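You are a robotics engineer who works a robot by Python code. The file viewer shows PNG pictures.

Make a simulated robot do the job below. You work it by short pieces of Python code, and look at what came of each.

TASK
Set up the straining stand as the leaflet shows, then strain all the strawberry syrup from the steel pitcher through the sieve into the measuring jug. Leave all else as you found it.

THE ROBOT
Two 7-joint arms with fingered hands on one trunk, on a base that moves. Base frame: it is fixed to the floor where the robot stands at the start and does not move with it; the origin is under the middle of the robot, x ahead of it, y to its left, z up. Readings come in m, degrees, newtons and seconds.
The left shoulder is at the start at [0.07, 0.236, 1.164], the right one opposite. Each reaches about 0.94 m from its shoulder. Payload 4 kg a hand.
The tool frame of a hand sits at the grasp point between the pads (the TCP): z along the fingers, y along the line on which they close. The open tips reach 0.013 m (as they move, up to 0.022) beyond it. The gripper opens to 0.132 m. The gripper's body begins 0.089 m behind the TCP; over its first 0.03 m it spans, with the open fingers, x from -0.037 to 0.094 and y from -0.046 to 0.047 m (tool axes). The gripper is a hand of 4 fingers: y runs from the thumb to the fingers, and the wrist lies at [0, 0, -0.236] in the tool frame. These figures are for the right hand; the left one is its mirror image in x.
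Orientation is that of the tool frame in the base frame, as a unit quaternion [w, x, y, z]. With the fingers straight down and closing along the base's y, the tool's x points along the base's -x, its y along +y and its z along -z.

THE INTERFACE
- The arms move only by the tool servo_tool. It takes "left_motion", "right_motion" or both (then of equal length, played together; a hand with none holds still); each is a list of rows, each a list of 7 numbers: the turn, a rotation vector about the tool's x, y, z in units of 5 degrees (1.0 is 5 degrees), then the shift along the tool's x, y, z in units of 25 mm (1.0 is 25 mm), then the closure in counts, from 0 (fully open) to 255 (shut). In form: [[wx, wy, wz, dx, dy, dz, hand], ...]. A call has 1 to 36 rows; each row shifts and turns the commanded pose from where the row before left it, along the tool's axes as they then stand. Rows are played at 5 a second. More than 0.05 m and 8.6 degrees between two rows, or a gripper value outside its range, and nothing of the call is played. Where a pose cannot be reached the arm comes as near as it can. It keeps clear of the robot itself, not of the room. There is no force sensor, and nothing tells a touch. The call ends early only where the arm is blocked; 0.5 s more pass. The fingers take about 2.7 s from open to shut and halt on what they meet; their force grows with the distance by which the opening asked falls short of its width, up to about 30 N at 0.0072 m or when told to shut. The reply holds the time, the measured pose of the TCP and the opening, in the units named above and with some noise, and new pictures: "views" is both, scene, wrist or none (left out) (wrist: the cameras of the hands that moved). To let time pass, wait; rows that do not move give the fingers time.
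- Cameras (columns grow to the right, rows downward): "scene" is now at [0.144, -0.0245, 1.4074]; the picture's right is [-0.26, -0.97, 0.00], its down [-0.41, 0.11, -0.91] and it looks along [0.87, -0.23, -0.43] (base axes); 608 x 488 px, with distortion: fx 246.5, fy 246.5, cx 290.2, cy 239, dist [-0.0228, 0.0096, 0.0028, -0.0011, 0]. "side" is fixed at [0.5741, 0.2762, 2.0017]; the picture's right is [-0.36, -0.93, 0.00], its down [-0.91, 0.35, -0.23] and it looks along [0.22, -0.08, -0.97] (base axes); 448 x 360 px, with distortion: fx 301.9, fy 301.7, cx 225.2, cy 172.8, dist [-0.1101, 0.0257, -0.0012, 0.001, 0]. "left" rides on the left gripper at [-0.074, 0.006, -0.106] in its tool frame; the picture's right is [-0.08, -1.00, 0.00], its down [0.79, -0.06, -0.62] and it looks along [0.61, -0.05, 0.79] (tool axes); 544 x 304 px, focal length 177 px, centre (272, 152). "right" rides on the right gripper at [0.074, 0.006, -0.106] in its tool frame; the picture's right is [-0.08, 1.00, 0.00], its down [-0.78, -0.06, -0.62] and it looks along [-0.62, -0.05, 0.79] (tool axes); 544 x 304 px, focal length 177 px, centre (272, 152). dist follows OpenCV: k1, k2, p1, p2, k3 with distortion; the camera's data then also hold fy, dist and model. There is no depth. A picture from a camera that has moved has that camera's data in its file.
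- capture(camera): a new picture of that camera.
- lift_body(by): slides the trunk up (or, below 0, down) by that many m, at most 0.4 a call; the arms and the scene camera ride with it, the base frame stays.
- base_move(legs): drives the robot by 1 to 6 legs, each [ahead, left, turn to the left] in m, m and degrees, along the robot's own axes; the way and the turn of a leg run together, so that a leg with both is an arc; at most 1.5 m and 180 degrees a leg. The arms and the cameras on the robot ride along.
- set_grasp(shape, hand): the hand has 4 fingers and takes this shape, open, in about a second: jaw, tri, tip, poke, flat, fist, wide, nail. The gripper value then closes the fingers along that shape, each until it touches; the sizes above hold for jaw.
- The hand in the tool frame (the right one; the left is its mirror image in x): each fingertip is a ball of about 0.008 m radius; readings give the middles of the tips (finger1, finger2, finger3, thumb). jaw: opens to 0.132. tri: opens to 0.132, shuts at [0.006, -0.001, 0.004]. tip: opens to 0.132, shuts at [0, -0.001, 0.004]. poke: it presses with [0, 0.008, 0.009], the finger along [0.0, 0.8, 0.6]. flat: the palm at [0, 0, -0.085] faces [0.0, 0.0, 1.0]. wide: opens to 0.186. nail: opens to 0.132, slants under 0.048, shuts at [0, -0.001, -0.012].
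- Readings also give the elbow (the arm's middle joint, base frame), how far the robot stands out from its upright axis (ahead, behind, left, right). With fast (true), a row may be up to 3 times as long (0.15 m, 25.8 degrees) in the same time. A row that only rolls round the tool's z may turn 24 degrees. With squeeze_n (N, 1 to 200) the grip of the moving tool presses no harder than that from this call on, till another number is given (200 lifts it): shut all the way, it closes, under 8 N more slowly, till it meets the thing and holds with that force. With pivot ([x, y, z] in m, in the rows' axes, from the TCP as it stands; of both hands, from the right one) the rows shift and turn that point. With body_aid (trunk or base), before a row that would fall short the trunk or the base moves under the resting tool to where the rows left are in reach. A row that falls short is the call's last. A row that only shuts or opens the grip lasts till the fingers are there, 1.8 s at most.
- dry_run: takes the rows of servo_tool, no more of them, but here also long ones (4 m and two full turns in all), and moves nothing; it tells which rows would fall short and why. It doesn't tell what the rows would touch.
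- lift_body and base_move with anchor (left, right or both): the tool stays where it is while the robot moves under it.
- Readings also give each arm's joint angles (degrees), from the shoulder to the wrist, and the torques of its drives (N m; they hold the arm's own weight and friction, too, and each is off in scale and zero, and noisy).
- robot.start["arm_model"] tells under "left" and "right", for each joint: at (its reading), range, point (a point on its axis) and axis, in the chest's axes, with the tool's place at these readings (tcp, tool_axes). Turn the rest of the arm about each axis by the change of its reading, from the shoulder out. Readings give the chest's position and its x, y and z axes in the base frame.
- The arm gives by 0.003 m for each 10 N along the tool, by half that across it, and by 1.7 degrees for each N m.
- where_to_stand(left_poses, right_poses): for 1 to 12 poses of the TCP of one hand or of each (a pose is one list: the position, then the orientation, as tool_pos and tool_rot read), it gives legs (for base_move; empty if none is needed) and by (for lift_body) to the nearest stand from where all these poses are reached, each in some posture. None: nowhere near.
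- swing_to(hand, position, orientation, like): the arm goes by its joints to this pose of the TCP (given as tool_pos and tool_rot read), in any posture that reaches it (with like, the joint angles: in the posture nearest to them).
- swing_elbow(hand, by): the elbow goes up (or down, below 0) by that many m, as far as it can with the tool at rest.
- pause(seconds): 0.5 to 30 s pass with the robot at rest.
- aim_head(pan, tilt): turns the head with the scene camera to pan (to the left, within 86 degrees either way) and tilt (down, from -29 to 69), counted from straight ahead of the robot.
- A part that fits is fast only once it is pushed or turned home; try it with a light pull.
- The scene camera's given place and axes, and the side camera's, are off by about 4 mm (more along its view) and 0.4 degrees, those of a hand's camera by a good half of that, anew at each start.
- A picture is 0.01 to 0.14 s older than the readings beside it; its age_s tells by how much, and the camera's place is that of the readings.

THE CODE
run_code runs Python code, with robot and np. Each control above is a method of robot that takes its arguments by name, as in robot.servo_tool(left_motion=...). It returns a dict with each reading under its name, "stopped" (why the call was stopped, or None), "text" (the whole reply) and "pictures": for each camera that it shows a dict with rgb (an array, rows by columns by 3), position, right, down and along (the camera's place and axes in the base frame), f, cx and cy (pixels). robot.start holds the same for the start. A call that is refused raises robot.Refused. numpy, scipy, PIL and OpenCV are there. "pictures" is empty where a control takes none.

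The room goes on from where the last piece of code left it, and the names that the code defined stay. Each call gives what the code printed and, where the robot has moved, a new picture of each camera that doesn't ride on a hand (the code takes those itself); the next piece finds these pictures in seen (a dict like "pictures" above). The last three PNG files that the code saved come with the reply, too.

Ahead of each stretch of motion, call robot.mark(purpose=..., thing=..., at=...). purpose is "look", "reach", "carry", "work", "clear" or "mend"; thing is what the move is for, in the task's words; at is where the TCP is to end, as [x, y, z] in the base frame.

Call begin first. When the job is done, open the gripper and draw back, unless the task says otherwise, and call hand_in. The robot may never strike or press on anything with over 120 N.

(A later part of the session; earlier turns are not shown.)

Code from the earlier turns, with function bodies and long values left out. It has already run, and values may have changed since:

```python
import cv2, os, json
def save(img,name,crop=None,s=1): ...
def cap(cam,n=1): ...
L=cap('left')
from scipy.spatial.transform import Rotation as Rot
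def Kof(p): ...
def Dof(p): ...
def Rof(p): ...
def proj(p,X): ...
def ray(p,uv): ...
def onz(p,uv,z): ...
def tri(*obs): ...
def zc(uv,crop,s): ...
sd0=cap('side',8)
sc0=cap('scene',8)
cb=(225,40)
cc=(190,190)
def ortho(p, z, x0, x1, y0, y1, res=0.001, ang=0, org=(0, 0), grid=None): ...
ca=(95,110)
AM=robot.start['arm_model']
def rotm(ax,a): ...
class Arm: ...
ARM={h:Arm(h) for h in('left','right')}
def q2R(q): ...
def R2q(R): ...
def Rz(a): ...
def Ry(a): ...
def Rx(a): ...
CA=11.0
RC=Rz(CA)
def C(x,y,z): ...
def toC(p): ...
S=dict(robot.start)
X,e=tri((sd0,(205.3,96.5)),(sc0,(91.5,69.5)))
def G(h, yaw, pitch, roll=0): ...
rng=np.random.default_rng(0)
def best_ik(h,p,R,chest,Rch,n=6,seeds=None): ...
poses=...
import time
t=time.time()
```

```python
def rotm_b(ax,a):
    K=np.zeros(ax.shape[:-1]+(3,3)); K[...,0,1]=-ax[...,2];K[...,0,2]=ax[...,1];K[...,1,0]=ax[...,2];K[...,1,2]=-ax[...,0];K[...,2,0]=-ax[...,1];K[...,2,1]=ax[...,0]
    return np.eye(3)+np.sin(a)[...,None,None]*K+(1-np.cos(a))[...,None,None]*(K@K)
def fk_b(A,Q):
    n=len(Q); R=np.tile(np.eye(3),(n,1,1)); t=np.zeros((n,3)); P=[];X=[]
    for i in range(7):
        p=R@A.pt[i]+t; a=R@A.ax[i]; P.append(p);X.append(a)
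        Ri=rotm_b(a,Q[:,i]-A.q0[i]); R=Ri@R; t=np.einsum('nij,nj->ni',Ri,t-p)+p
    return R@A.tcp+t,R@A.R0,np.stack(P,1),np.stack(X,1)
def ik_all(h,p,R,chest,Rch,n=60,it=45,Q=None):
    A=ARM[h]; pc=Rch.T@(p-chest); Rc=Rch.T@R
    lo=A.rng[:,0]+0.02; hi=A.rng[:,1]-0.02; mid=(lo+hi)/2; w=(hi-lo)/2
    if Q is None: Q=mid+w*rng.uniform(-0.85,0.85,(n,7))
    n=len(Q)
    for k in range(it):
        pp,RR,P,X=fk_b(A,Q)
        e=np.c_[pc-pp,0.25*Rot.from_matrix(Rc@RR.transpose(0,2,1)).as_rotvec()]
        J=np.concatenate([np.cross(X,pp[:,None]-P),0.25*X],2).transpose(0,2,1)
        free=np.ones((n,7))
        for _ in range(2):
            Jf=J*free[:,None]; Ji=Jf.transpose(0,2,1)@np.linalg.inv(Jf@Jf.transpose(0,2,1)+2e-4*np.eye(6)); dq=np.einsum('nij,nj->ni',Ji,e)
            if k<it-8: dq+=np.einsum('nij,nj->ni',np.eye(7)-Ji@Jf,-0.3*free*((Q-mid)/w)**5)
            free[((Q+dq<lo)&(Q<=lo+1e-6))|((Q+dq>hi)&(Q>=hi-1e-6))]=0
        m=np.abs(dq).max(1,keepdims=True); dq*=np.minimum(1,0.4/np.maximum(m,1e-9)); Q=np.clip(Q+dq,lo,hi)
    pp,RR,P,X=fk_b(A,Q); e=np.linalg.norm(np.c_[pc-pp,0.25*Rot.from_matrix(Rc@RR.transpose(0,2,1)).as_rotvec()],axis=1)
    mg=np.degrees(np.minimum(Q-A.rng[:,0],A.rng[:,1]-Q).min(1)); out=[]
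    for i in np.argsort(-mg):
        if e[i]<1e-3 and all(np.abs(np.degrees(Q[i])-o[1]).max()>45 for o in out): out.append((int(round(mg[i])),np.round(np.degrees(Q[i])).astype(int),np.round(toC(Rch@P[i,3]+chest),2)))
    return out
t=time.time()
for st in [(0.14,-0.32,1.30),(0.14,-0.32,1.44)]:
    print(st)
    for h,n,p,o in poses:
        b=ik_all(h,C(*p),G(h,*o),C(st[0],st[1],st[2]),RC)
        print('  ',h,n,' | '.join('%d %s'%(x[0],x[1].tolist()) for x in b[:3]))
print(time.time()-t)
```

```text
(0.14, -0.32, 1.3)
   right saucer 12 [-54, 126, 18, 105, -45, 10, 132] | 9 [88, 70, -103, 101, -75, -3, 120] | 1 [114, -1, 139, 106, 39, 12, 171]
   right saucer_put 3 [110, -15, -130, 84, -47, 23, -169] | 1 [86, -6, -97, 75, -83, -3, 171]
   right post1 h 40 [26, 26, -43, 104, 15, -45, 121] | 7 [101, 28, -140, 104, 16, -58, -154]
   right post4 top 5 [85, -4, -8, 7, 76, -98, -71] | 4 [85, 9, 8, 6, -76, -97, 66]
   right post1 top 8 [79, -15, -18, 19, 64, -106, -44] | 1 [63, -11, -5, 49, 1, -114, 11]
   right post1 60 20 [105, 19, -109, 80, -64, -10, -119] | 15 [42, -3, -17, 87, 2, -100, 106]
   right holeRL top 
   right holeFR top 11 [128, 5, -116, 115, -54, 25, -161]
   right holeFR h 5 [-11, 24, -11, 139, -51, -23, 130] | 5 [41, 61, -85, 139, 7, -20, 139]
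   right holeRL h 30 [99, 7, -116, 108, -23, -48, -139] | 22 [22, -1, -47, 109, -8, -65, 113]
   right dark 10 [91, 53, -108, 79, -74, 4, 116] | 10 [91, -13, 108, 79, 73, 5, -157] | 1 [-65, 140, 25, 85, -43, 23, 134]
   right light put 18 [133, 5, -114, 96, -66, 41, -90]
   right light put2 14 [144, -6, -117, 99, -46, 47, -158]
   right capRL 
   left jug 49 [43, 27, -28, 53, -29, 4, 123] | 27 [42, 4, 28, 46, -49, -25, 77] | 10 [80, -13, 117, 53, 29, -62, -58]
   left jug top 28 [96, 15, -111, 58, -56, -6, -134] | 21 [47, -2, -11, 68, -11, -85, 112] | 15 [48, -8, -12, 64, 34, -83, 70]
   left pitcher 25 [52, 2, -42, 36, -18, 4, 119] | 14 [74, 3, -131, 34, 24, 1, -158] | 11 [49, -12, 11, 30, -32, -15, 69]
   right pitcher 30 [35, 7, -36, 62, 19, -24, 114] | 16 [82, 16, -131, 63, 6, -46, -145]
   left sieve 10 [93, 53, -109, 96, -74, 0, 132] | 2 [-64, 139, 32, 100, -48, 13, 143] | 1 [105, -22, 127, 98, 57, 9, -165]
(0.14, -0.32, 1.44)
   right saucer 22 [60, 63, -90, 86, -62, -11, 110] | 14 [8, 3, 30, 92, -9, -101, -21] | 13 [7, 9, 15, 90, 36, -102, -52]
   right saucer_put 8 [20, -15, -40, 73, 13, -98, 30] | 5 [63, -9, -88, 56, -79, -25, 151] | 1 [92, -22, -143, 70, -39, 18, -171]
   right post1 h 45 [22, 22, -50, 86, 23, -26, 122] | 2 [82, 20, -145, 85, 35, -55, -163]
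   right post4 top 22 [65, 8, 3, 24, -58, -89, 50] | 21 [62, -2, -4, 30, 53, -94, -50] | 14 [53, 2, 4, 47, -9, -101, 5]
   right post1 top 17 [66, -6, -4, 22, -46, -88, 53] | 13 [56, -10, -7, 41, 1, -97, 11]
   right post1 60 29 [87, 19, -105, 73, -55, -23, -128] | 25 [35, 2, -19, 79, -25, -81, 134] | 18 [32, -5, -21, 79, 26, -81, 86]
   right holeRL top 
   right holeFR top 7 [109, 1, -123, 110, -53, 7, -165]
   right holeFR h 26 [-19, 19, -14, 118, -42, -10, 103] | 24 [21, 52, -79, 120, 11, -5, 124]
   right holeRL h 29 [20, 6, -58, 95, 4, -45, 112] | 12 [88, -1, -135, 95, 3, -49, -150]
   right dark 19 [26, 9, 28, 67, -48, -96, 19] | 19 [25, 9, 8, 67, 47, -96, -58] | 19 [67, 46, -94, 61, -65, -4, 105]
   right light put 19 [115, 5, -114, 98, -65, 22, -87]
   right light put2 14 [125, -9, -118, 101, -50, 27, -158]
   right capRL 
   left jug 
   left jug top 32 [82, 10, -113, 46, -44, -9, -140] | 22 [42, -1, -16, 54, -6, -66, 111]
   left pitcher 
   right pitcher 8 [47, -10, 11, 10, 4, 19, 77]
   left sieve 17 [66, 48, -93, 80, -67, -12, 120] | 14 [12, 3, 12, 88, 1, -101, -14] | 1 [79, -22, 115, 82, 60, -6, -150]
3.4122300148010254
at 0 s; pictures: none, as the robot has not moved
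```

```python
def ik_down(h,p,R,chest,Rch,n=14):
    Q=np.radians(np.c_[rng.uniform(0,60,n),rng.uniform(0,60,n),rng.uniform(-60,20,n),rng.uniform(50,110,n),rng.uniform(-30,30,n),rng.uniform(-80,-20,n),rng.uniform(0,150,n)])
    o=[x for x in ik_all(h,p,R,chest,Rch,Q=Q,it=35) if x[1][0]<95 and abs(x[1][2])<100 and x[1][1]<100]
    return o[0] if o else None
pts={'p1':(0.86,-0.418,1.05),'p4':(0.86,-0.584,1.05),'FR':(0.543,-0.303,1.06),'FL':(0.543,-0.133,1.06),'RR':(0.693,-0.303,1.06),'RL':(0.693,-0.133,1.06),'s1':(0.563,-0.397,0.95),'s4':(0.53,-0.83,0.95),'FLtop':(0.543,-0.133,1.19),'RLtop':(0.693,-0.133,1.19)}
for st in [(0.12,-0.08,1.44)]:
  for pitch in (20,45,65,90):
    print(st,'pitch',pitch)
    for n,p in pts.items():
        row=[]
        for yaw in (-45,-20,0,20,45,70,90):
            b=ik_down('right',C(*p),G('right',yaw,pitch),C(*st),RC)
            row.append('%3d'%b[0] if b else '  -')
        print('   %6s'%n,' '.join(row))
```

```text
(0.12, -0.08, 1.44) pitch 20
       p1  22  41  43  51  36   -   -
       p4  40  44  53  40   -   -   -
       FR   7  14  10  12  22  34  33
       FL   -  11  20  14  16  27  36
       RR   6  29  26  29  42  38  29
       RL   -  10  31  30  37  39  30
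       s1  19  34  34  38  40  43  34
       s4  45  49  41   -   -   -   -
    FLtop   -   2   1   -   -  10  24
    RLtop   -   1  18  15  23  28  26
(0.12, -0.08, 1.44) pitch 45
       p1  32  34  32  29  25  19   -
       p4  39  40  41  37   -   -   -
       FR   -   5   2   4  12  24  25
       FL   -   -   7   9  10  19  25
       RR   5  28  23  17  23  25  23
       RL   -  13  33  28  19  22  23
       s1  14  22  22  28  36  40  30
       s4  41  37  32  28   -   -   -
    FLtop   -   -   -   -   -   -  14
    RLtop   -   1  14  19   7  11  21
(0.12, -0.08, 1.44) pitch 65
       p1  30  31  32  31  30  23   -
       p4  38  39  42  37   -   -   -
       FR   -   7   5   7   -  17  17
       FL   -   -   8  13  11   1  13
       RR   4  14  17  14   6  17  18
       RL   1   9  16  18  13  12  17
       s1  22  24   9  11  25  27  21
       s4  41  37  32  32  20   -   -
    FLtop   -   -   -   -   -   -   -
    RLtop   -   -   -   -   -   1   -
(0.12, -0.08, 1.44) pitch 90
       p1  25  25  25  24  24  24  22
       p4   -   -   -   -   -   -   -
       FR   -   -   -   -   -   -   -
       FL   -   -   -   -   -   -   -
       RR   -   -   -   -   -   -   -
       RL   -   -   -   -   -   1   -
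       s1   5   5   5   5   5  12  13
       s4  31  29  31  31  31  31  31
    FLtop   -   -   -   -   -   -   -
    RLtop   -   -   -   -   -   -   -
at 0 s; pictures: none, as the robot has not moved
```

```python
from scipy.spatial.transform import Slerp
CMD={h:[np.array(S[h+'_tool_pos']),q2R(S[h+'_tool_rot']),0.0] for h in ARM}
def meas(h): return np.array(S[h+'_tool_pos']),q2R(S[h+'_tool_rot'])
def upd(r):
    for k,v in r.items():
        if k not in('pictures',): S[k]=v
    return r
def dense(h,wps,blend=0.04,start=None):
    # wps: (pos,R,grip) ; None keeps the value before. Corners are rounded over 'blend' metres.
    p,R,g=start or CMD[h]; P=[p];Rs=[R];Gs=[g]
    for w in wps:
        w=list(w)+[None]*(3-len(w))
        P.append(P[-1] if w[0] is None else np.array(w[0],float)); Rs.append(Rs[-1] if w[1] is None else w[1]); Gs.append(Gs[-1] if w[2] is None else w[2])
    P=np.array(P); rr=Rot.from_matrix(np.array(Rs))
    seg=[max(np.linalg.norm(P[i+1]-P[i]),0.33*(rr[i].inv()*rr[i+1]).magnitude(),1e-4) for i in range(len(P)-1)]
    s=np.r_[0,np.cumsum(seg)]; sl=Slerp(s,rr)
    def lin(t): return np.array([np.interp(t,s,P[:,k]) for k in range(3)]),sl(np.clip(t,0,s[-1]))
    def at(t):
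        for i in range(1,len(s)-1):
            b=min(blend,seg[i-1]*0.5,seg[i]*0.5)
            if abs(t-s[i])<b:
                u=(t-s[i]+b)/(2*b); pa,ra=lin(s[i]-b+u*b); pb,rb=lin(s[i]+u*b)
                return pa*(1-u)+pb*u,(ra*Rot.from_rotvec(u*(ra.inv()*rb).as_rotvec())).as_matrix(),np.interp(t,s,Gs)
        a,b=lin(t); return a,b.as_matrix(),np.interp(t,s,Gs)
    return at,s[-1]
def plan(h,wps,v=0.04,blend=0.04,n=None,acc=0.014,start=None,vend=0.0):
    at,L=dense(h,wps,blend,start)
    ss=np.linspace(0,L,400); vv=np.minimum(v,np.minimum(np.sqrt(2*acc*ss+1e-6*4),np.sqrt(2*acc*0.6*(L-ss)+4e-6)))
    tt=np.r_[0,np.cumsum(np.diff(ss)/(0.5*(vv[1:]+vv[:-1])))]
    n=n or max(1,int(np.ceil(tt[-1])))
    return [at(np.interp(tt[-1]*(k+1)/n,tt,ss)) for k in range(n)]
def torows(h,poses,start=None):
    p,R,_=start or CMD[h]; rows=[]
    for p2,R2,g in poses:
        w=np.degrees(Rot.from_matrix(R.T@R2).as_rotvec())/5; d=R.T@(p2-p)/0.025
        rows.append([float(x) for x in np.r_[w,d,np.clip(g,0,255)]]); p,R=p2,R2
    return rows
def report(h):
    p,R=meas(h); c=CMD[h]
    print(h,'C pos',toC(p),'err mm',np.round(toC(p-c[0])*1000,1),'rot err',np.round(toC(np.degrees(Rot.from_matrix(R@c[1].T).as_rotvec())),1),'open',S[h+'_opening'],'q',S[h+'_joint angles'],'t',S['time'])
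def play(poses,quiet=False,**kw):
    n=len(next(iter(poses.values()))); r=None
    for i in range(0,n,36):
        a={h+'_motion':torows(h,ps[i:i+36]) for h,ps in poses.items()}
        r=upd(robot.servo_tool(**a,**kw))
        for h,ps in poses.items(): CMD[h]=list(ps[i:i+36][-1])
        if r['stopped']:
            print('STOPPED',r['stopped']); break
    if not quiet:
        for h in poses: report(h)
    return r
def go(h,wps,v=0.04,blend=0.04,n=None,acc=0.014,**kw): return play({h:plan(h,wps,v,blend,n,acc)},**kw)
def dry(h,wps,v=0.04,blend=0.04):
    ps=plan(h,wps,v,blend)
    if len(ps)>36: ps=plan(h,wps,v,blend,n=36)
    r=robot.dry_run(**{h+'_motion':torows(h,ps)}); print(len(ps),'rows:',r['text']); return r
def mark(purpose,thing,at): robot.mark(purpose=purpose,thing=thing,at=[float(x) for x in at])
CAMT={'left':np.array([-0.074,0.006,-0.106]),'right':np.array([0.074,0.006,-0.106])}
Rl=G('left',0,42); pl=C(0.72,0.165,1.16)-Rl@CAMT['left']; print(toC(pl))
r=dry('left',[(pl+C(-0.1,0,0.09),G('left',0,55)),(pl,Rl)])
print(r)
```

```text
[0.7493 0.159  1.0341]
14 rows: every row is in reach
left fingertips at the last pose, as now bent (base frame): [[0.709, 0.375, 1.05], [0.694, 0.372, 1.032], [0.679, 0.369, 1.015], [0.722, 0.224, 1.033]]
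{'stopped': None, 'text': 'every row is in reach\nleft fingertips at the last pose, as now bent (base frame): [[0.709, 0.375, 1.05], [0.694, 0.372, 1.032], [0.679, 0.369, 1.015], [0.722, 0.224, 1.033]]', 'every row is in reach': '', 'left fingertips at the last pose, as now bent (base frame)': [[0.709, 0.375, 1.05], [0.694, 0.372, 1.032], [0.679, 0.369, 1.015], [0.722, 0.224, 1.033]], 'pictures': {}}
at 0 s; pictures: scene, side
```

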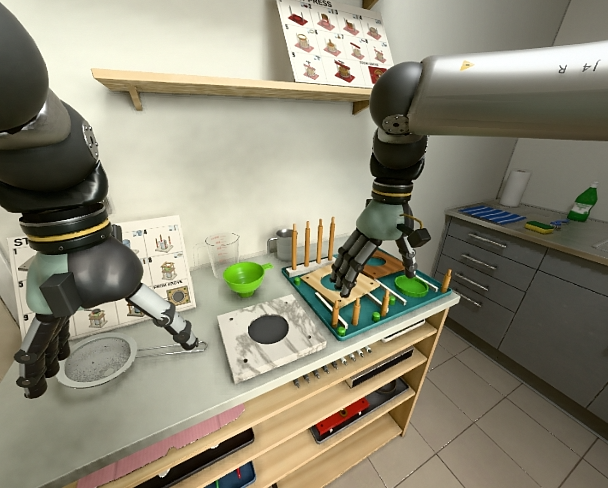

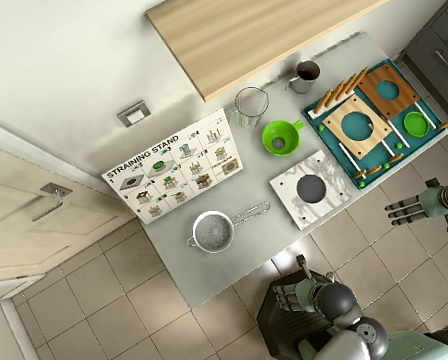

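```python
def handcam(h,p,R):
    base=robot.start['pictures'][h]; p0=np.array(robot.start[h+'_tool_pos']); R0=q2R(robot.start[h+'_tool_rot'])
    M=R@R0.T@Rof(base); return dict(position=p+R@R0.T@(base['position']-p0),right=M[:,0],down=M[:,1],along=M[:,2],f=base['f'],cx=base['cx'],cy=base['cy'])
def leaf(u,v): return C(0.8245+0.1595*v,0.37-0.42*u,0.879+0.262*v)
ims=[]
for cx_,cy_,cz_,pt in [(0.72,0.165,1.16,42),(0.75,0.165,1.15,35),(0.72,0.15,1.16,30),(0.74,0.14,1.15,45)]:
    Rl=G('left',0,pt); pl=C(cx_,cy_,cz_)-Rl@CAMT['left']; c=handcam('left',pl,Rl); im=L['rgb'].copy()
    for u in np.linspace(0.02,0.98,5): a=proj(c,[leaf(u,0.03),leaf(u,0.85)]).astype(int); cv2.line(im,tuple(a[0].tolist()),tuple(a[1].tolist()),(255,0,0),1)
    for v in np.linspace(0.03,0.85,4): a=proj(c,[leaf(0.02,v),leaf(0.98,v)]).astype(int); cv2.line(im,tuple(a[0].tolist()),tuple(a[1].tolist()),(255,0,0),1)
    ims.append(im)
save(np.vstack([np.hstack(ims[:2]),np.hstack(ims[2:])]),'a.png')
```

```text
at 0 s; pictures: a.png
```

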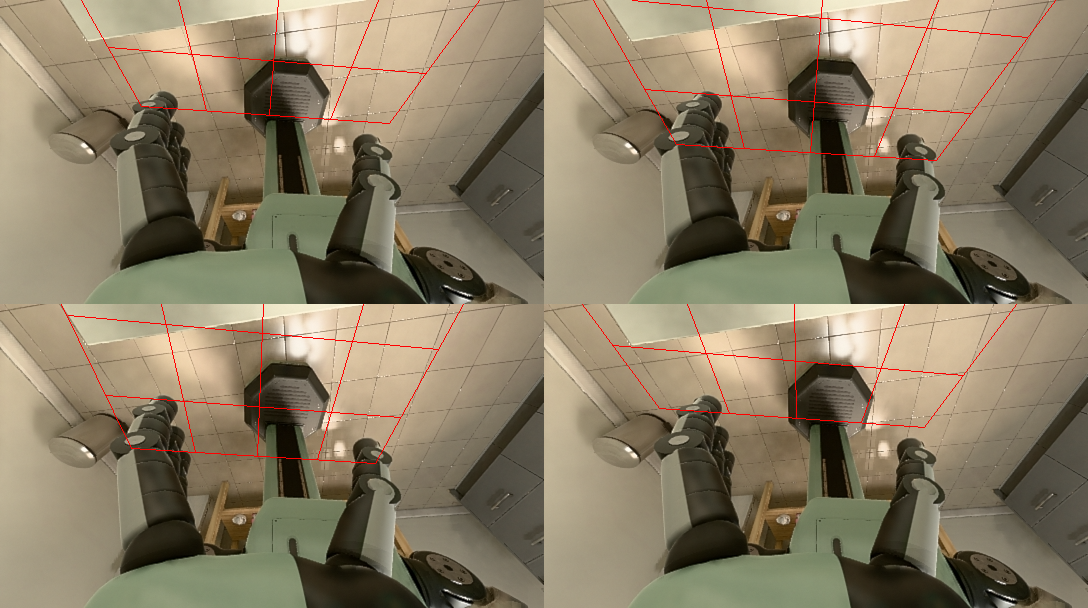

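```python
Rl=G('left',0,27); pl=C(0.735,0.16,1.155)-Rl@CAMT['left']; print(toC(pl))
r=dry('left',[(pl,Rl)])
if 'every row' in r['text']:
    mark('look','leaflet',pl)
    r=go('left',[(pl,Rl)]); print(r['text'])
    lf=cap('left',6); save(lf['rgb'],'a.png',(60,0,490,200),3)
def rect_leaf(p,s=3000):
    W=int(0.42*s);H=int(0.307*s); U,V=np.meshgrid(np.linspace(-0.03,1.03,W),np.linspace(1.0,-0.03,H))
    X=leaf(0,0)+U[...,None]*(leaf(1,0)-leaf(0,0))+V[...,None]*(leaf(0,1)-leaf(0,0))
    uv=proj(p,X.reshape(-1,3)).reshape(H,W,2).astype(np.float32); return cv2.remap(p['rgb'],uv[...,0],uv[...,1],cv2.INTER_LANCZOS4)
save(rect_leaf(lf),'b.png')
```

```text
[0.7959 0.154  1.0409]
14 rows: every row is in reach
left fingertips at the last pose, as now bent (base frame): [[0.751, 0.378, 1.061], [0.741, 0.376, 1.041], [0.731, 0.374, 1.02], [0.769, 0.229, 1.041]]
left C pos [0.795  0.1545 1.0435] err mm [-0.9  0.5  2.6] rot err [ 0.1 -0.1 -0. ] open 0.1317 q [121.7, 45.9, -125.8, 104.6, -44.4, -39.6, -120.8] t 3.8
time: 3.8
left_tool_pos: [0.7509, 0.3034, 1.0435]
left_tool_rot: [0.521, -0.081, 0.848, 0.051]
left_opening: 0.1317
left_shape: jaw
left_fingertips: [[-0.0223, 0.0746, 0.005], [-0.0003, 0.0743, 0.0053], [0.0234, 0.074, 0.004], [0.0001, -0.0759, 0.0042]]
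left_joint angles: [121.7, 45.9, -125.8, 104.6, -44.4, -39.6, -120.8]
left_joint torques: [19.68, -5.12, 10.18, -3.64, 1.04, -0.97, 0.01]
left_elbow: [0.2983, 0.4675, 1.2823]
right_tool_pos: [0.4719, -0.2733, 1.1537]
right_tool_rot: [0.001, 0.001, 1.0, 0.001]
right_opening: 0.1317
right_shape: jaw
right_fingertips: [[0.0225, 0.0739, 0.0047], [-0.0002, 0.0743, 0.0055], [-0.0234, 0.0743, 0.0044], [-0.0005, -0.0748, 0.004]]
right_joint angles: [-21.7, 146.4, 44.1, 101.5, -83.8, 51.0, 47.7]
right_joint torques: [12.63, 4.51, 5.85, -5.04, 0.22, -0.16, 0.08]
right_elbow: [0.202, -0.4094, 1.4369]
left joints allow a turn about the tool's z of: [60.0, -360.0]
trunk travel left (down, up): [-0.643, 0.297]
robot x, y, heading: [-0.0014, 0.0022, 0.1]
stands out: [0.782, 0.288, 0.551, 0.493]
chest position: [0.0032, 0.0009, 1.1648]
chest axes: [[1.0, 0.0, -0.0034], [0.0, 1.0, -0.0002], [0.0034, 0.0002, 1.0]]
head pan, tilt: [-14.9, 25.0]
at 4 s; pictures: scene, side, a.png, b.png
```

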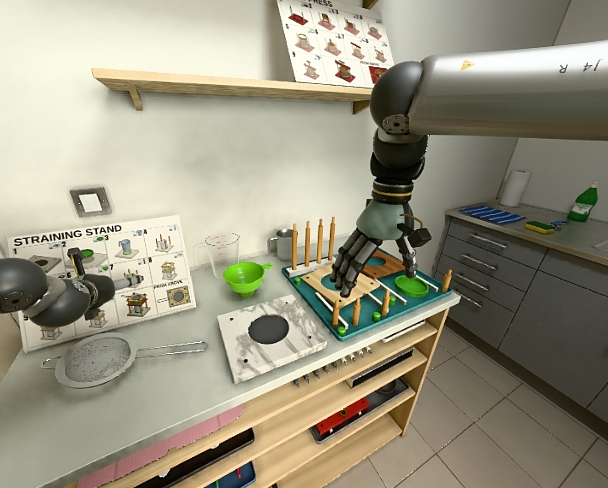

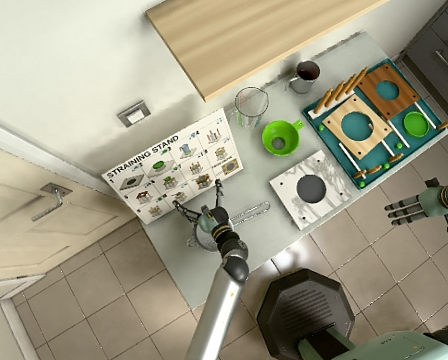

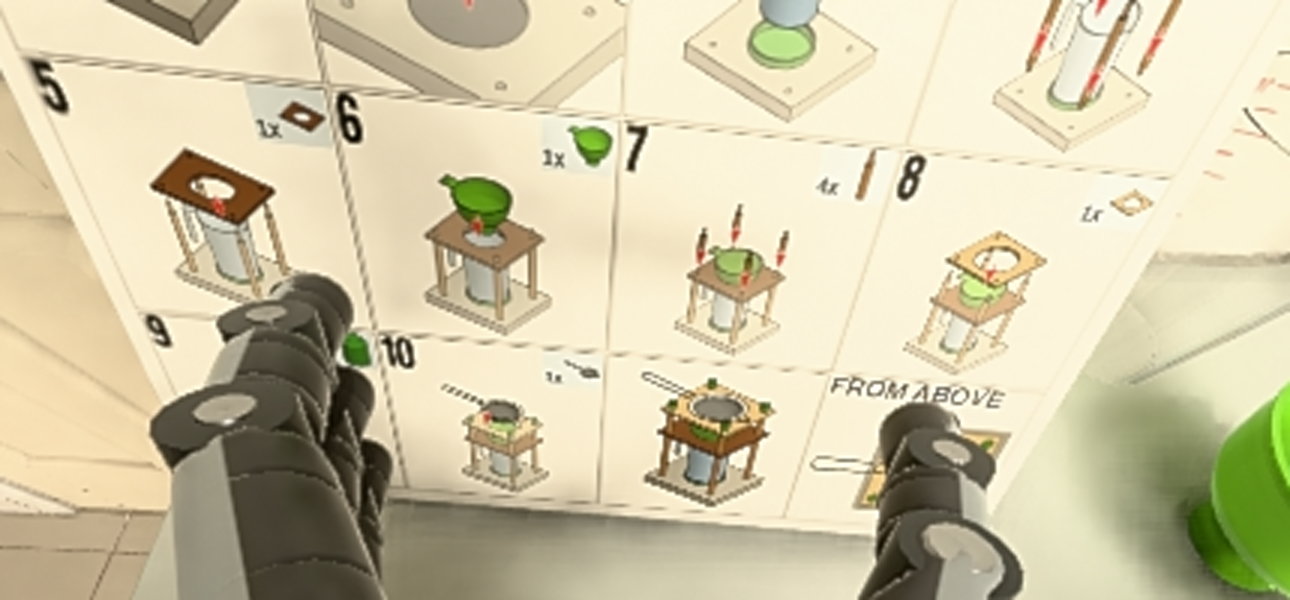

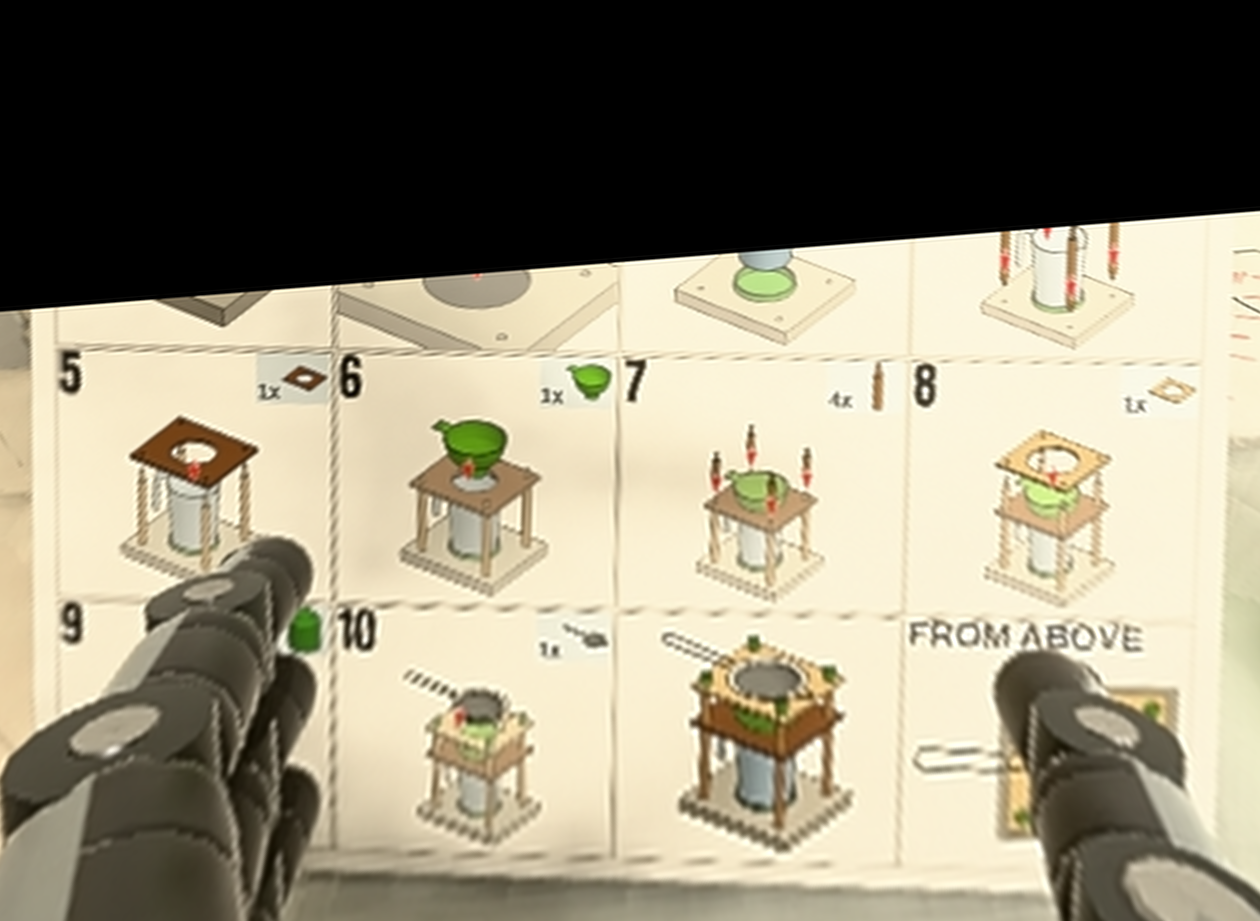

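```python
save(lf['rgb'],'a.png',None,2.4)
sc1=cap('scene',8); sd1=cap('side',8)
save(sc1['rgb'],'b.png',(270,205,465,350),6.5)
save(sc1['rgb'],'c.png',(30,205,300,400),4.5)
```

```text
at 4 s; pictures: a.png, b.png, c.png
```

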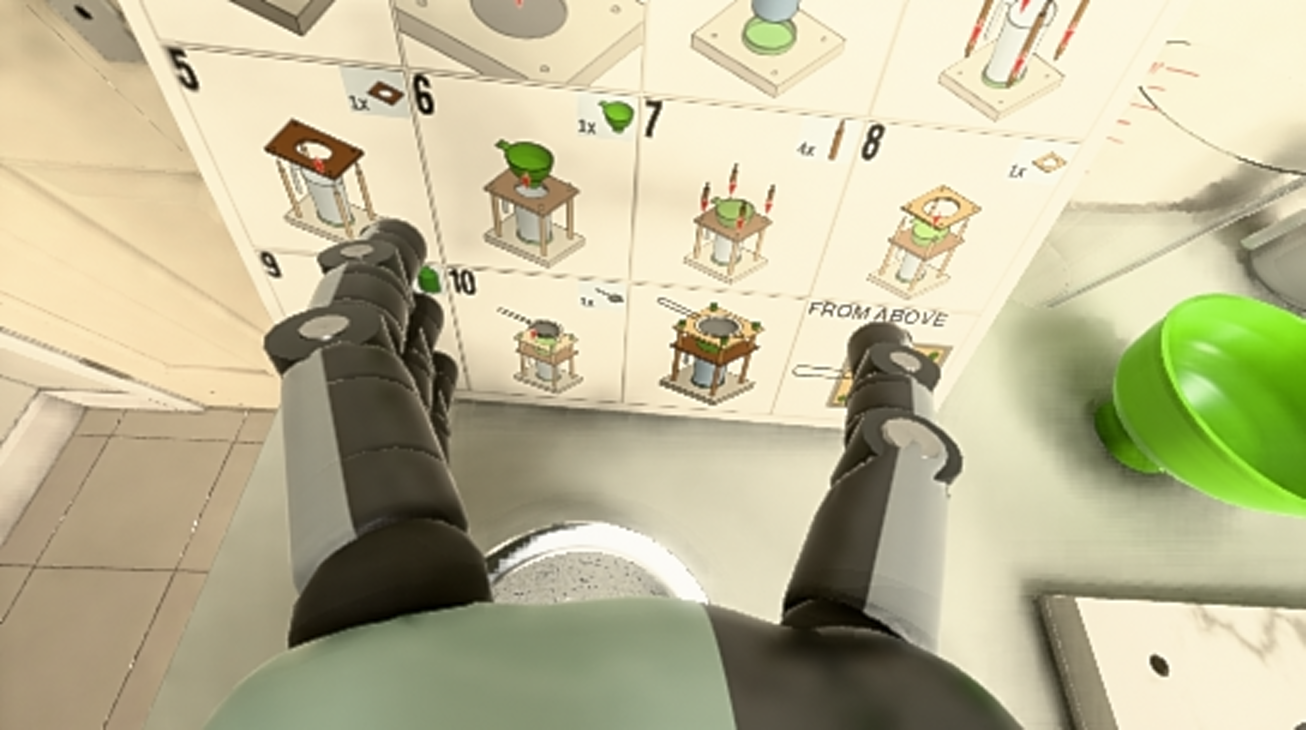

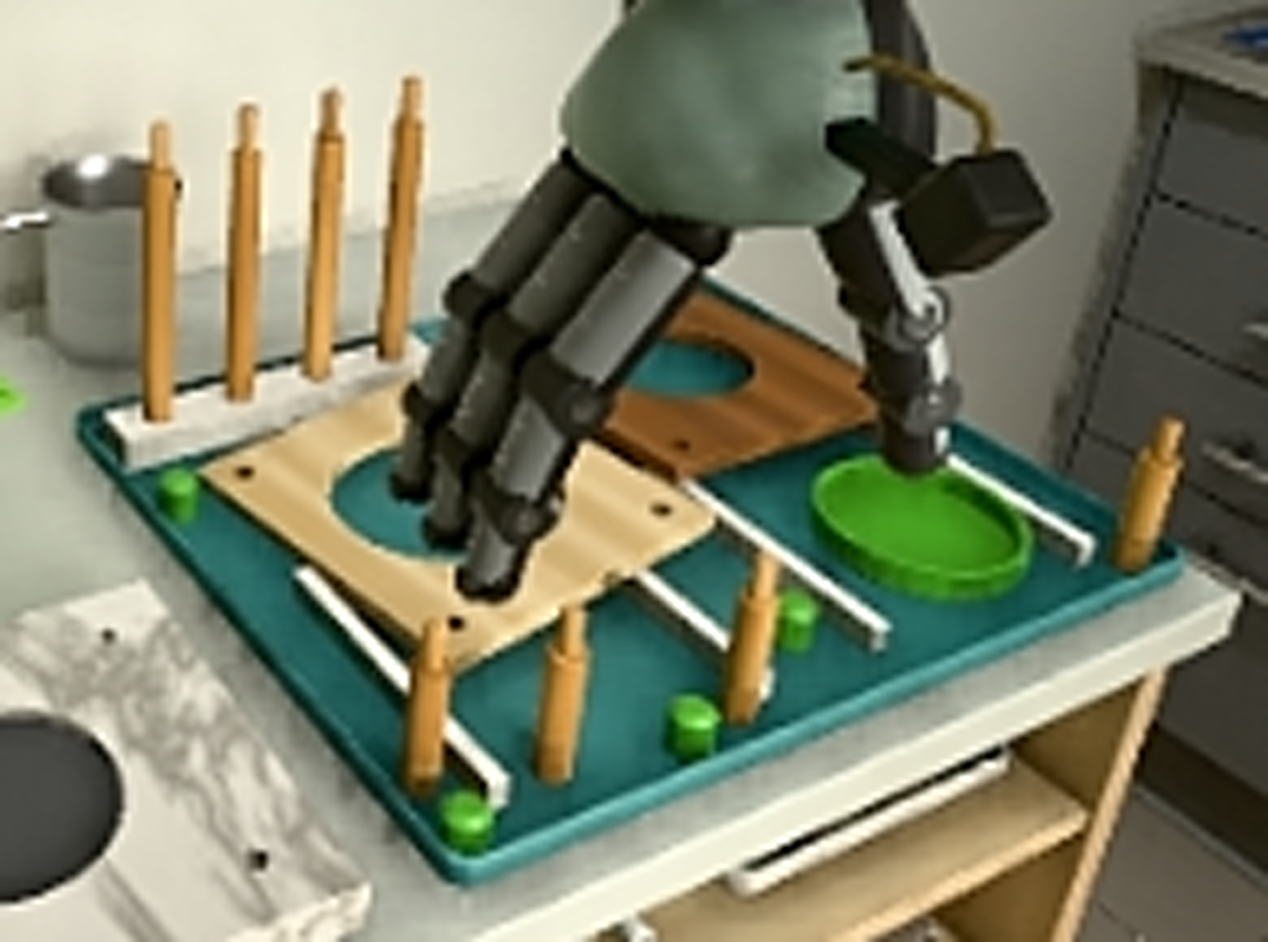

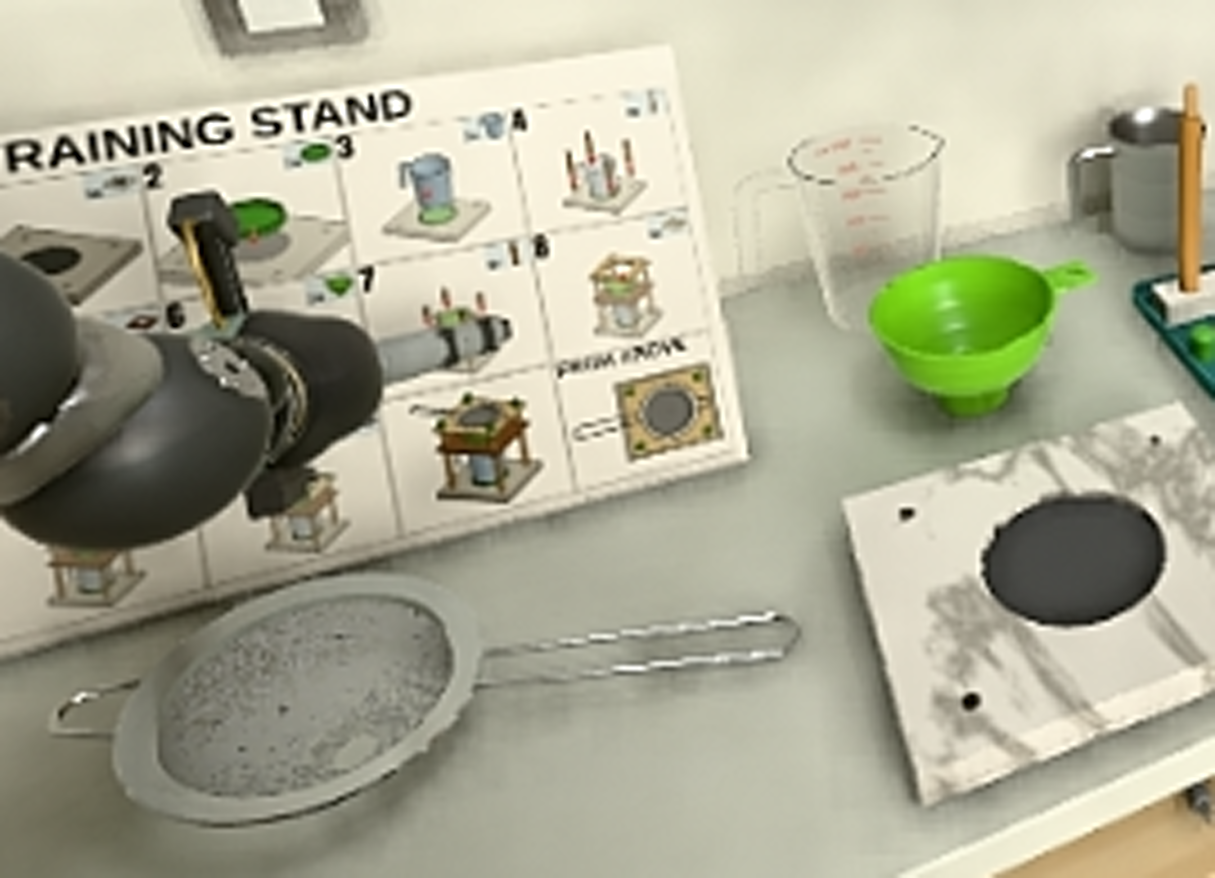

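```python
def ik_un(h,p,R,chest,Rch,n=30):
    o=[x for x in ik_all(h,p,R,chest,Rch,n=n,it=35) if x[1][2]<45 and x[1][1]<100]
    return o[0] if o else None
poses=[('right','saucer',(0.597,-0.755,0.9),(-90,90)),('right','saucer_put',(0.618,-0.218,0.915),(-30,90)),
('right','jug',(0.988,-0.184,0.985),(35,25)),('right','jug_put',(0.618,-0.218,1.01),(35,25)),
('right','p1',(0.86,-0.418,1.04),(0,25)),('right','p4',(0.86,-0.584,1.04),(0,25)),
('right','RL',(0.693,-0.133,1.05),(25,25)),('right','FL',(0.543,-0.133,1.05),(60,25)),('right','FR',(0.543,-0.303,1.05),(50,25)),('right','RR',(0.693,-0.303,1.05),(40,25)),
('right','dark',(0.695,-0.735,0.905),(-90,90)),('right','dark put',(0.618,-0.293,1.09),(0,90)),('right','light',(0.63,-0.53,0.905),(-90,90)),('right','light put',(0.618,-0.30,1.19),(0,90)),
('right','s1',(0.563,-0.397,0.93),(20,30)),('right','s4',(0.53,-0.83,0.93),(-30,30)),('right','sFL',(0.543,-0.133,1.14),(65,25)),('right','sRL',(0.693,-0.133,1.14),(45,25)),
('right','capRL',(0.693,-0.133,1.19),(-20,90)),('right','capFL',(0.543,-0.133,1.19),(-20,90)),('right','capRL60',(0.693,-0.133,1.19),(30,60)),('right','capFL60',(0.543,-0.133,1.19),(50,60)),('right','cap1',(0.796,-0.398,0.9),(0,60)),('right','cap2',(0.529,-0.396,0.9),(0,60)),
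('right','pitcher',(0.99,-0.449,0.95),(30,20)),('left','obs',(0.6,0.03,1.1),(-70,10)),('left','sieve',(0.66,0.05,0.91),(90,90)),('left','sieve put',(0.618,-0.10,1.19),(-90,90))]
sts=[(0.13,-0.14,1.40,0),(0.13,-0.14,1.32,0),(0.11,-0.18,1.40,12),(0.12,-0.06,1.40,0),(0.06,-0.14,1.36,8)]
t=time.time()
for h,n,p,o in poses:
    row=[]
    for st in sts:
        b=ik_un(h,C(*p),G(h,*o),C(*st[:3]),Rz(CA+st[3]),20); row.append(b)
    print('%11s'%n,' '.join('%3d'%b[0] if b else '  -' for b in row),row[0][1].tolist() if row[0] else '')
print(time.time()-t)
save(ortho(sd1,0.895,0.47,0.92,-0.9,-0.32,0.0005,ang=CA,grid=0.05),'a.png')
```

```text
saucer  22  12  26  25  17 [70, 66, -99, 59, -62, 7, -94]
 saucer_put  18  17   5  17  17 [83, 19, -112, 91, -66, -7, -78]
        jug  25  32  41  16   - [54, 5, -39, 27, -24, 2, 116]
    jug_put  19   9  17  22  20 [-18, 21, -13, 125, -24, -30, 111]
         p1  48  41  43  46  39 [14, 26, -17, 96, -2, -40, 122]
         p4  48  39  44  51  49 [13, 31, 5, 85, -25, -27, 124]
         RL  27  18  25  24  27 [22, 31, -63, 117, 20, -49, 121]
         FL  14   5  12  14  15 [-11, 24, -14, 130, -52, -26, 123]
         FR  12   2   8  20  13 [-28, 32, 15, 132, -54, -8, 126]
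         RR  29  21  24  35  28 [-3, 23, 5, 115, -55, -23, 126]
       dark  29  11  22   -  24 [49, 21, 27, 32, 55, -80, 93]
   dark put  15  14  12  12  12 [111, 31, -117, 110, -69, 11, -104]
      light  18  12  20  19  14 [74, 57, -100, 87, -66, -7, -61]
  light put  13  12  10  10   9 [125, 31, -119, 111, -71, 25, -104]
         s1  24  11  22  31  22 [-34, 7, 19, 120, -38, -19, 104]
         s4   5   -  12  15  16 [21, 88, -96, 93, 42, -29, -167]
        sFL   5   -   2   7   9 [14, 46, -32, 139, -45, -22, 152]
        sRL  23   5  19  23  22 [13, 13, -13, 121, -58, -44, 138]
      capRL   -  16   -  15  13 
      capFL  20  19  18  18  16 [125, 10, -110, 113, -64, 27, -56]
    capRL60  24  23  21  24  23 [113, 23, -106, 111, -60, -8, -121]
    capFL60   7   -   4   3  13 [113, 31, -100, 137, -61, -10, -122]
       cap1  31  28  33  37  31 [20, 19, -13, 82, -38, -62, 141]
       cap2  16   6  13  22  16 [-28, 20, 0, 128, -26, -66, 131]
    pitcher   -  24  18   -   - 
        obs  33  25  39  29  37 [-6, 55, -6, 111, -43, 28, 127]
      sieve  18  16  17  17  15 [81, 31, -109, 86, -66, -6, -35]
  sieve put   1   1  10   -   8 [139, 4, -137, 107, -37, 37, -171]
8.587847232818604
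at 4 s; pictures: a.png
```

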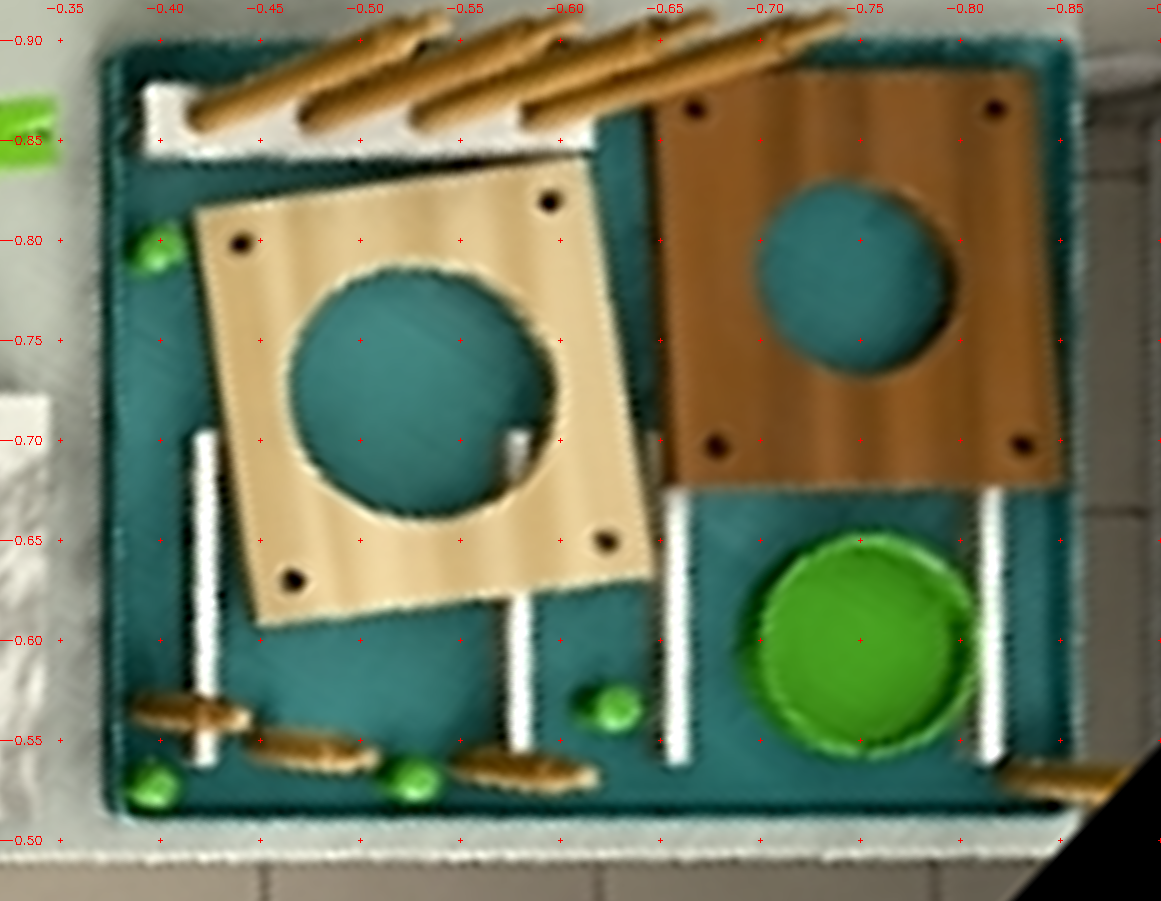

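```python
def sync(*hs):
    for h in hs or ARM:
        p,R=meas(h); CMD[h]=[p,R,CMD[h][2]]
mark('reach','green drip saucer',C(0.597,-0.755,0.95))
r=upd(robot.lift_body(by=0.22)); print(r['stopped'])
r=upd(robot.base_move(legs=[[0.120,-0.149,18.9]])); print(r['text'])
sync()
print(toC([*S['robot x, y, heading'][:2],0]),toC(S['chest position']))
r=upd(robot.aim_head(pan=-28,tilt=50))
print({a:b for a,b in r['pictures']['scene'].items() if a!='rgb'})
```

```text
None
time: 9.2
left_tool_pos: [0.7581, 0.4031, 1.2617]
left_tool_rot: [0.505, -0.219, 0.824, 0.136]
left_opening: 0.1317
left_shape: jaw
left_fingertips: [[-0.0223, 0.0746, 0.005], [-0.0003, 0.0743, 0.0053], [0.0234, 0.074, 0.004], [0.0001, -0.0759, 0.0042]]
left_joint angles: [121.5, 46.0, -125.3, 104.6, -44.7, -39.7, -120.8]
left_joint torques: [19.75, -4.83, 10.53, -3.33, 1.04, -1.0, -0.01]
left_elbow: [0.2768, 0.4141, 1.5049]
right_tool_pos: [0.6795, -0.2329, 1.3734]
right_tool_rot: [-0.002, -0.164, 0.986, 0.001]
right_opening: 0.1317
right_shape: jaw
right_fingertips: [[0.0225, 0.0739, 0.0047], [-0.0002, 0.0743, 0.0055], [-0.0234, 0.0743, 0.0044], [-0.0005, -0.0748, 0.004]]
right_joint angles: [-21.6, 146.4, 44.2, 101.6, -84.0, 51.0, 47.7]
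right_joint torques: [13.39, 4.11, 5.88, -4.59, 0.15, -0.13, 0.12]
right_elbow: [0.4639, -0.4484, 1.6544]
trunk travel left (down, up): [-0.862, 0.078]
robot x, y, heading: [0.1428, -0.1278, 18.7]
stands out: [0.783, 0.288, 0.55, 0.494]
chest position: [0.1486, -0.1255, 1.3826]
chest axes: [[0.9461, 0.3237, -0.0046], [-0.3237, 0.9462, 0.0003], [0.0044, 0.0012, 1.0]]
head pan, tilt: [-14.9, 25.0]
[ 0.1158 -0.1527  0.    ] [ 0.1219 -0.1515  1.3826]
{'position': array([ 0.2722, -0.1205,  1.5887]), 'right': array([-0.1571, -0.9876,  0.0018]), 'down': array([-0.7575,  0.1193, -0.6418]), 'along': array([ 0.6336, -0.1022, -0.7668]), 'f': 246.5, 'cx': 290.2, 'cy': 239.0, 'fy': 246.5, 'dist': array([-0.0228,  0.0096,  0.0028, -0.0011,  0.    ]), 'model': 'radial', 'age_s': 0.026}
at 11 s; pictures: scene, side
```

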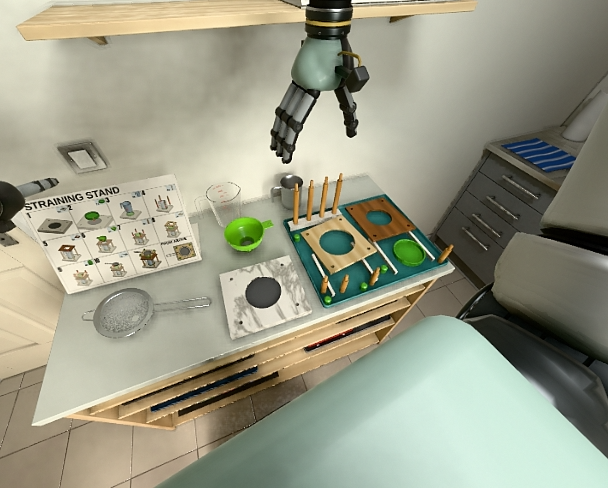

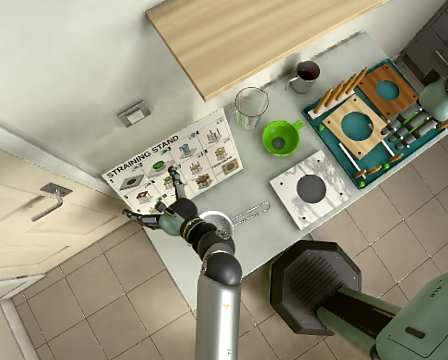

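```python
def chest(): 
    M=np.array(S['chest axes']).T; U,_,V=np.linalg.svd(M); return np.array(S['chest position']),U@V
def fkw(h,q):
    c,Rc=chest(); p,R,pts,_=ARM[h].fk(np.radians(q),True); return Rc@p+c,Rc@R,pts@Rc.T+c
sc2=cap('scene',8); r1=cap('right',4); l1=cap('left',4)
save(r1['rgb'],'a.png',None,2.4); save(l1['rgb'],'b.png',None,2.4)
pre=C(0.597,-0.755,0.985); Rs=G('right',-125,90)
sol=ik_all('right',pre,Rs,*chest()); print(sol)
q1=[s for s in sol if s[1][2]<-45][0][1]; q0=np.array(S['right_joint angles'])
for u in np.linspace(0,1,9):
    p,R,pts=fkw('right',q0+(q1-q0)*u); print(toC(p),toC(R[:,2]),'elbow',toC(pts[3]),'wrist',toC(pts[5]))
print(ik_all('left',C(0.58,0.04,1.10),G('left',-75,10),*chest()))
dry('left',[(C(0.58,0.04,1.10),G('left',-75,10))])
```

```text
[(27, array([-39, 112,  -5,  82, -46,  23, -39]), array([ 0.37, -0.68,  1.46])), (24, array([101,  25, 118,  79,  60,  16,  27]), array([ 0.54, -0.5 ,  1.42])), (8, array([ 77,  85, -92,  74, -76,   3, -57]), array([ 0.33, -0.71,  1.37]))]
[ 0.6173 -0.3569  1.3754] [ 0.0015  0.0011 -1.    ] elbow [ 0.3738 -0.5283  1.6546] wrist [ 0.6169 -0.3571  1.6117]
[ 0.6408 -0.4823  1.3977] [ 0.1482  0.0153 -0.9888] elbow [ 0.3197 -0.5806  1.6451] wrist [ 0.6058 -0.4859  1.6314]
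[ 0.6323 -0.6026  1.3889] [ 0.2413  0.0215 -0.9702] elbow [ 0.273  -0.6274  1.6163] wrist [ 0.5753 -0.6077  1.6182]
[ 0.6073 -0.6994  1.3431] [ 0.2806  0.0352 -0.9592] elbow [ 0.2397 -0.6662  1.5723] wrist [ 0.541  -0.7077  1.5697]
[ 0.5819 -0.7611  1.2675] [ 0.273   0.0629 -0.96  ] elbow [ 0.224  -0.6951  1.5194] wrist [ 0.5174 -0.7759  1.4943]
[ 0.5664 -0.786   1.1782] [ 0.2273  0.0967 -0.969 ] elbow [ 0.2273 -0.713   1.4654] wrist [ 0.5127 -0.8089  1.4072]
[ 0.5637 -0.783   1.0929] [ 0.1534  0.1153 -0.9814] elbow [ 0.2483 -0.72    1.4181] wrist [ 0.5275 -0.8103  1.3248]
[ 0.5722 -0.7677  1.0251] [ 0.0659  0.0907 -0.9937] elbow [ 0.2829 -0.7171  1.384 ] wrist [ 0.5566 -0.7892  1.2599]
[ 0.5899 -0.758   0.9835] [-0.013  -0.     -0.9999] elbow [ 0.3253 -0.7061  1.3677] wrist [ 0.5931 -0.758   1.2198]
[(39, array([ 20,  58, -32, 105, -43,  36, 129]), array([0.21, 0.39, 1.21]))]
18 rows: left hand would fall short: row 8, 9, 10, 11, 12, 13, 14, 15, 16, 18 (row 8: joint 3, 7 at its end (1 is at the shoulder); short by 0.018 m and 5.0 degrees; another posture of the arm reaches the last pose; with body_aid the robot looks for a place from which the rows are in reach)
left fingertips at the last pose, as now bent (base frame): [[0.63, 0.174, 1.122], [0.628, 0.178, 1.099], [0.627, 0.181, 1.077], [0.493, 0.113, 1.099]]
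at 11 s; pictures: scene, side, a.png, b.png
```

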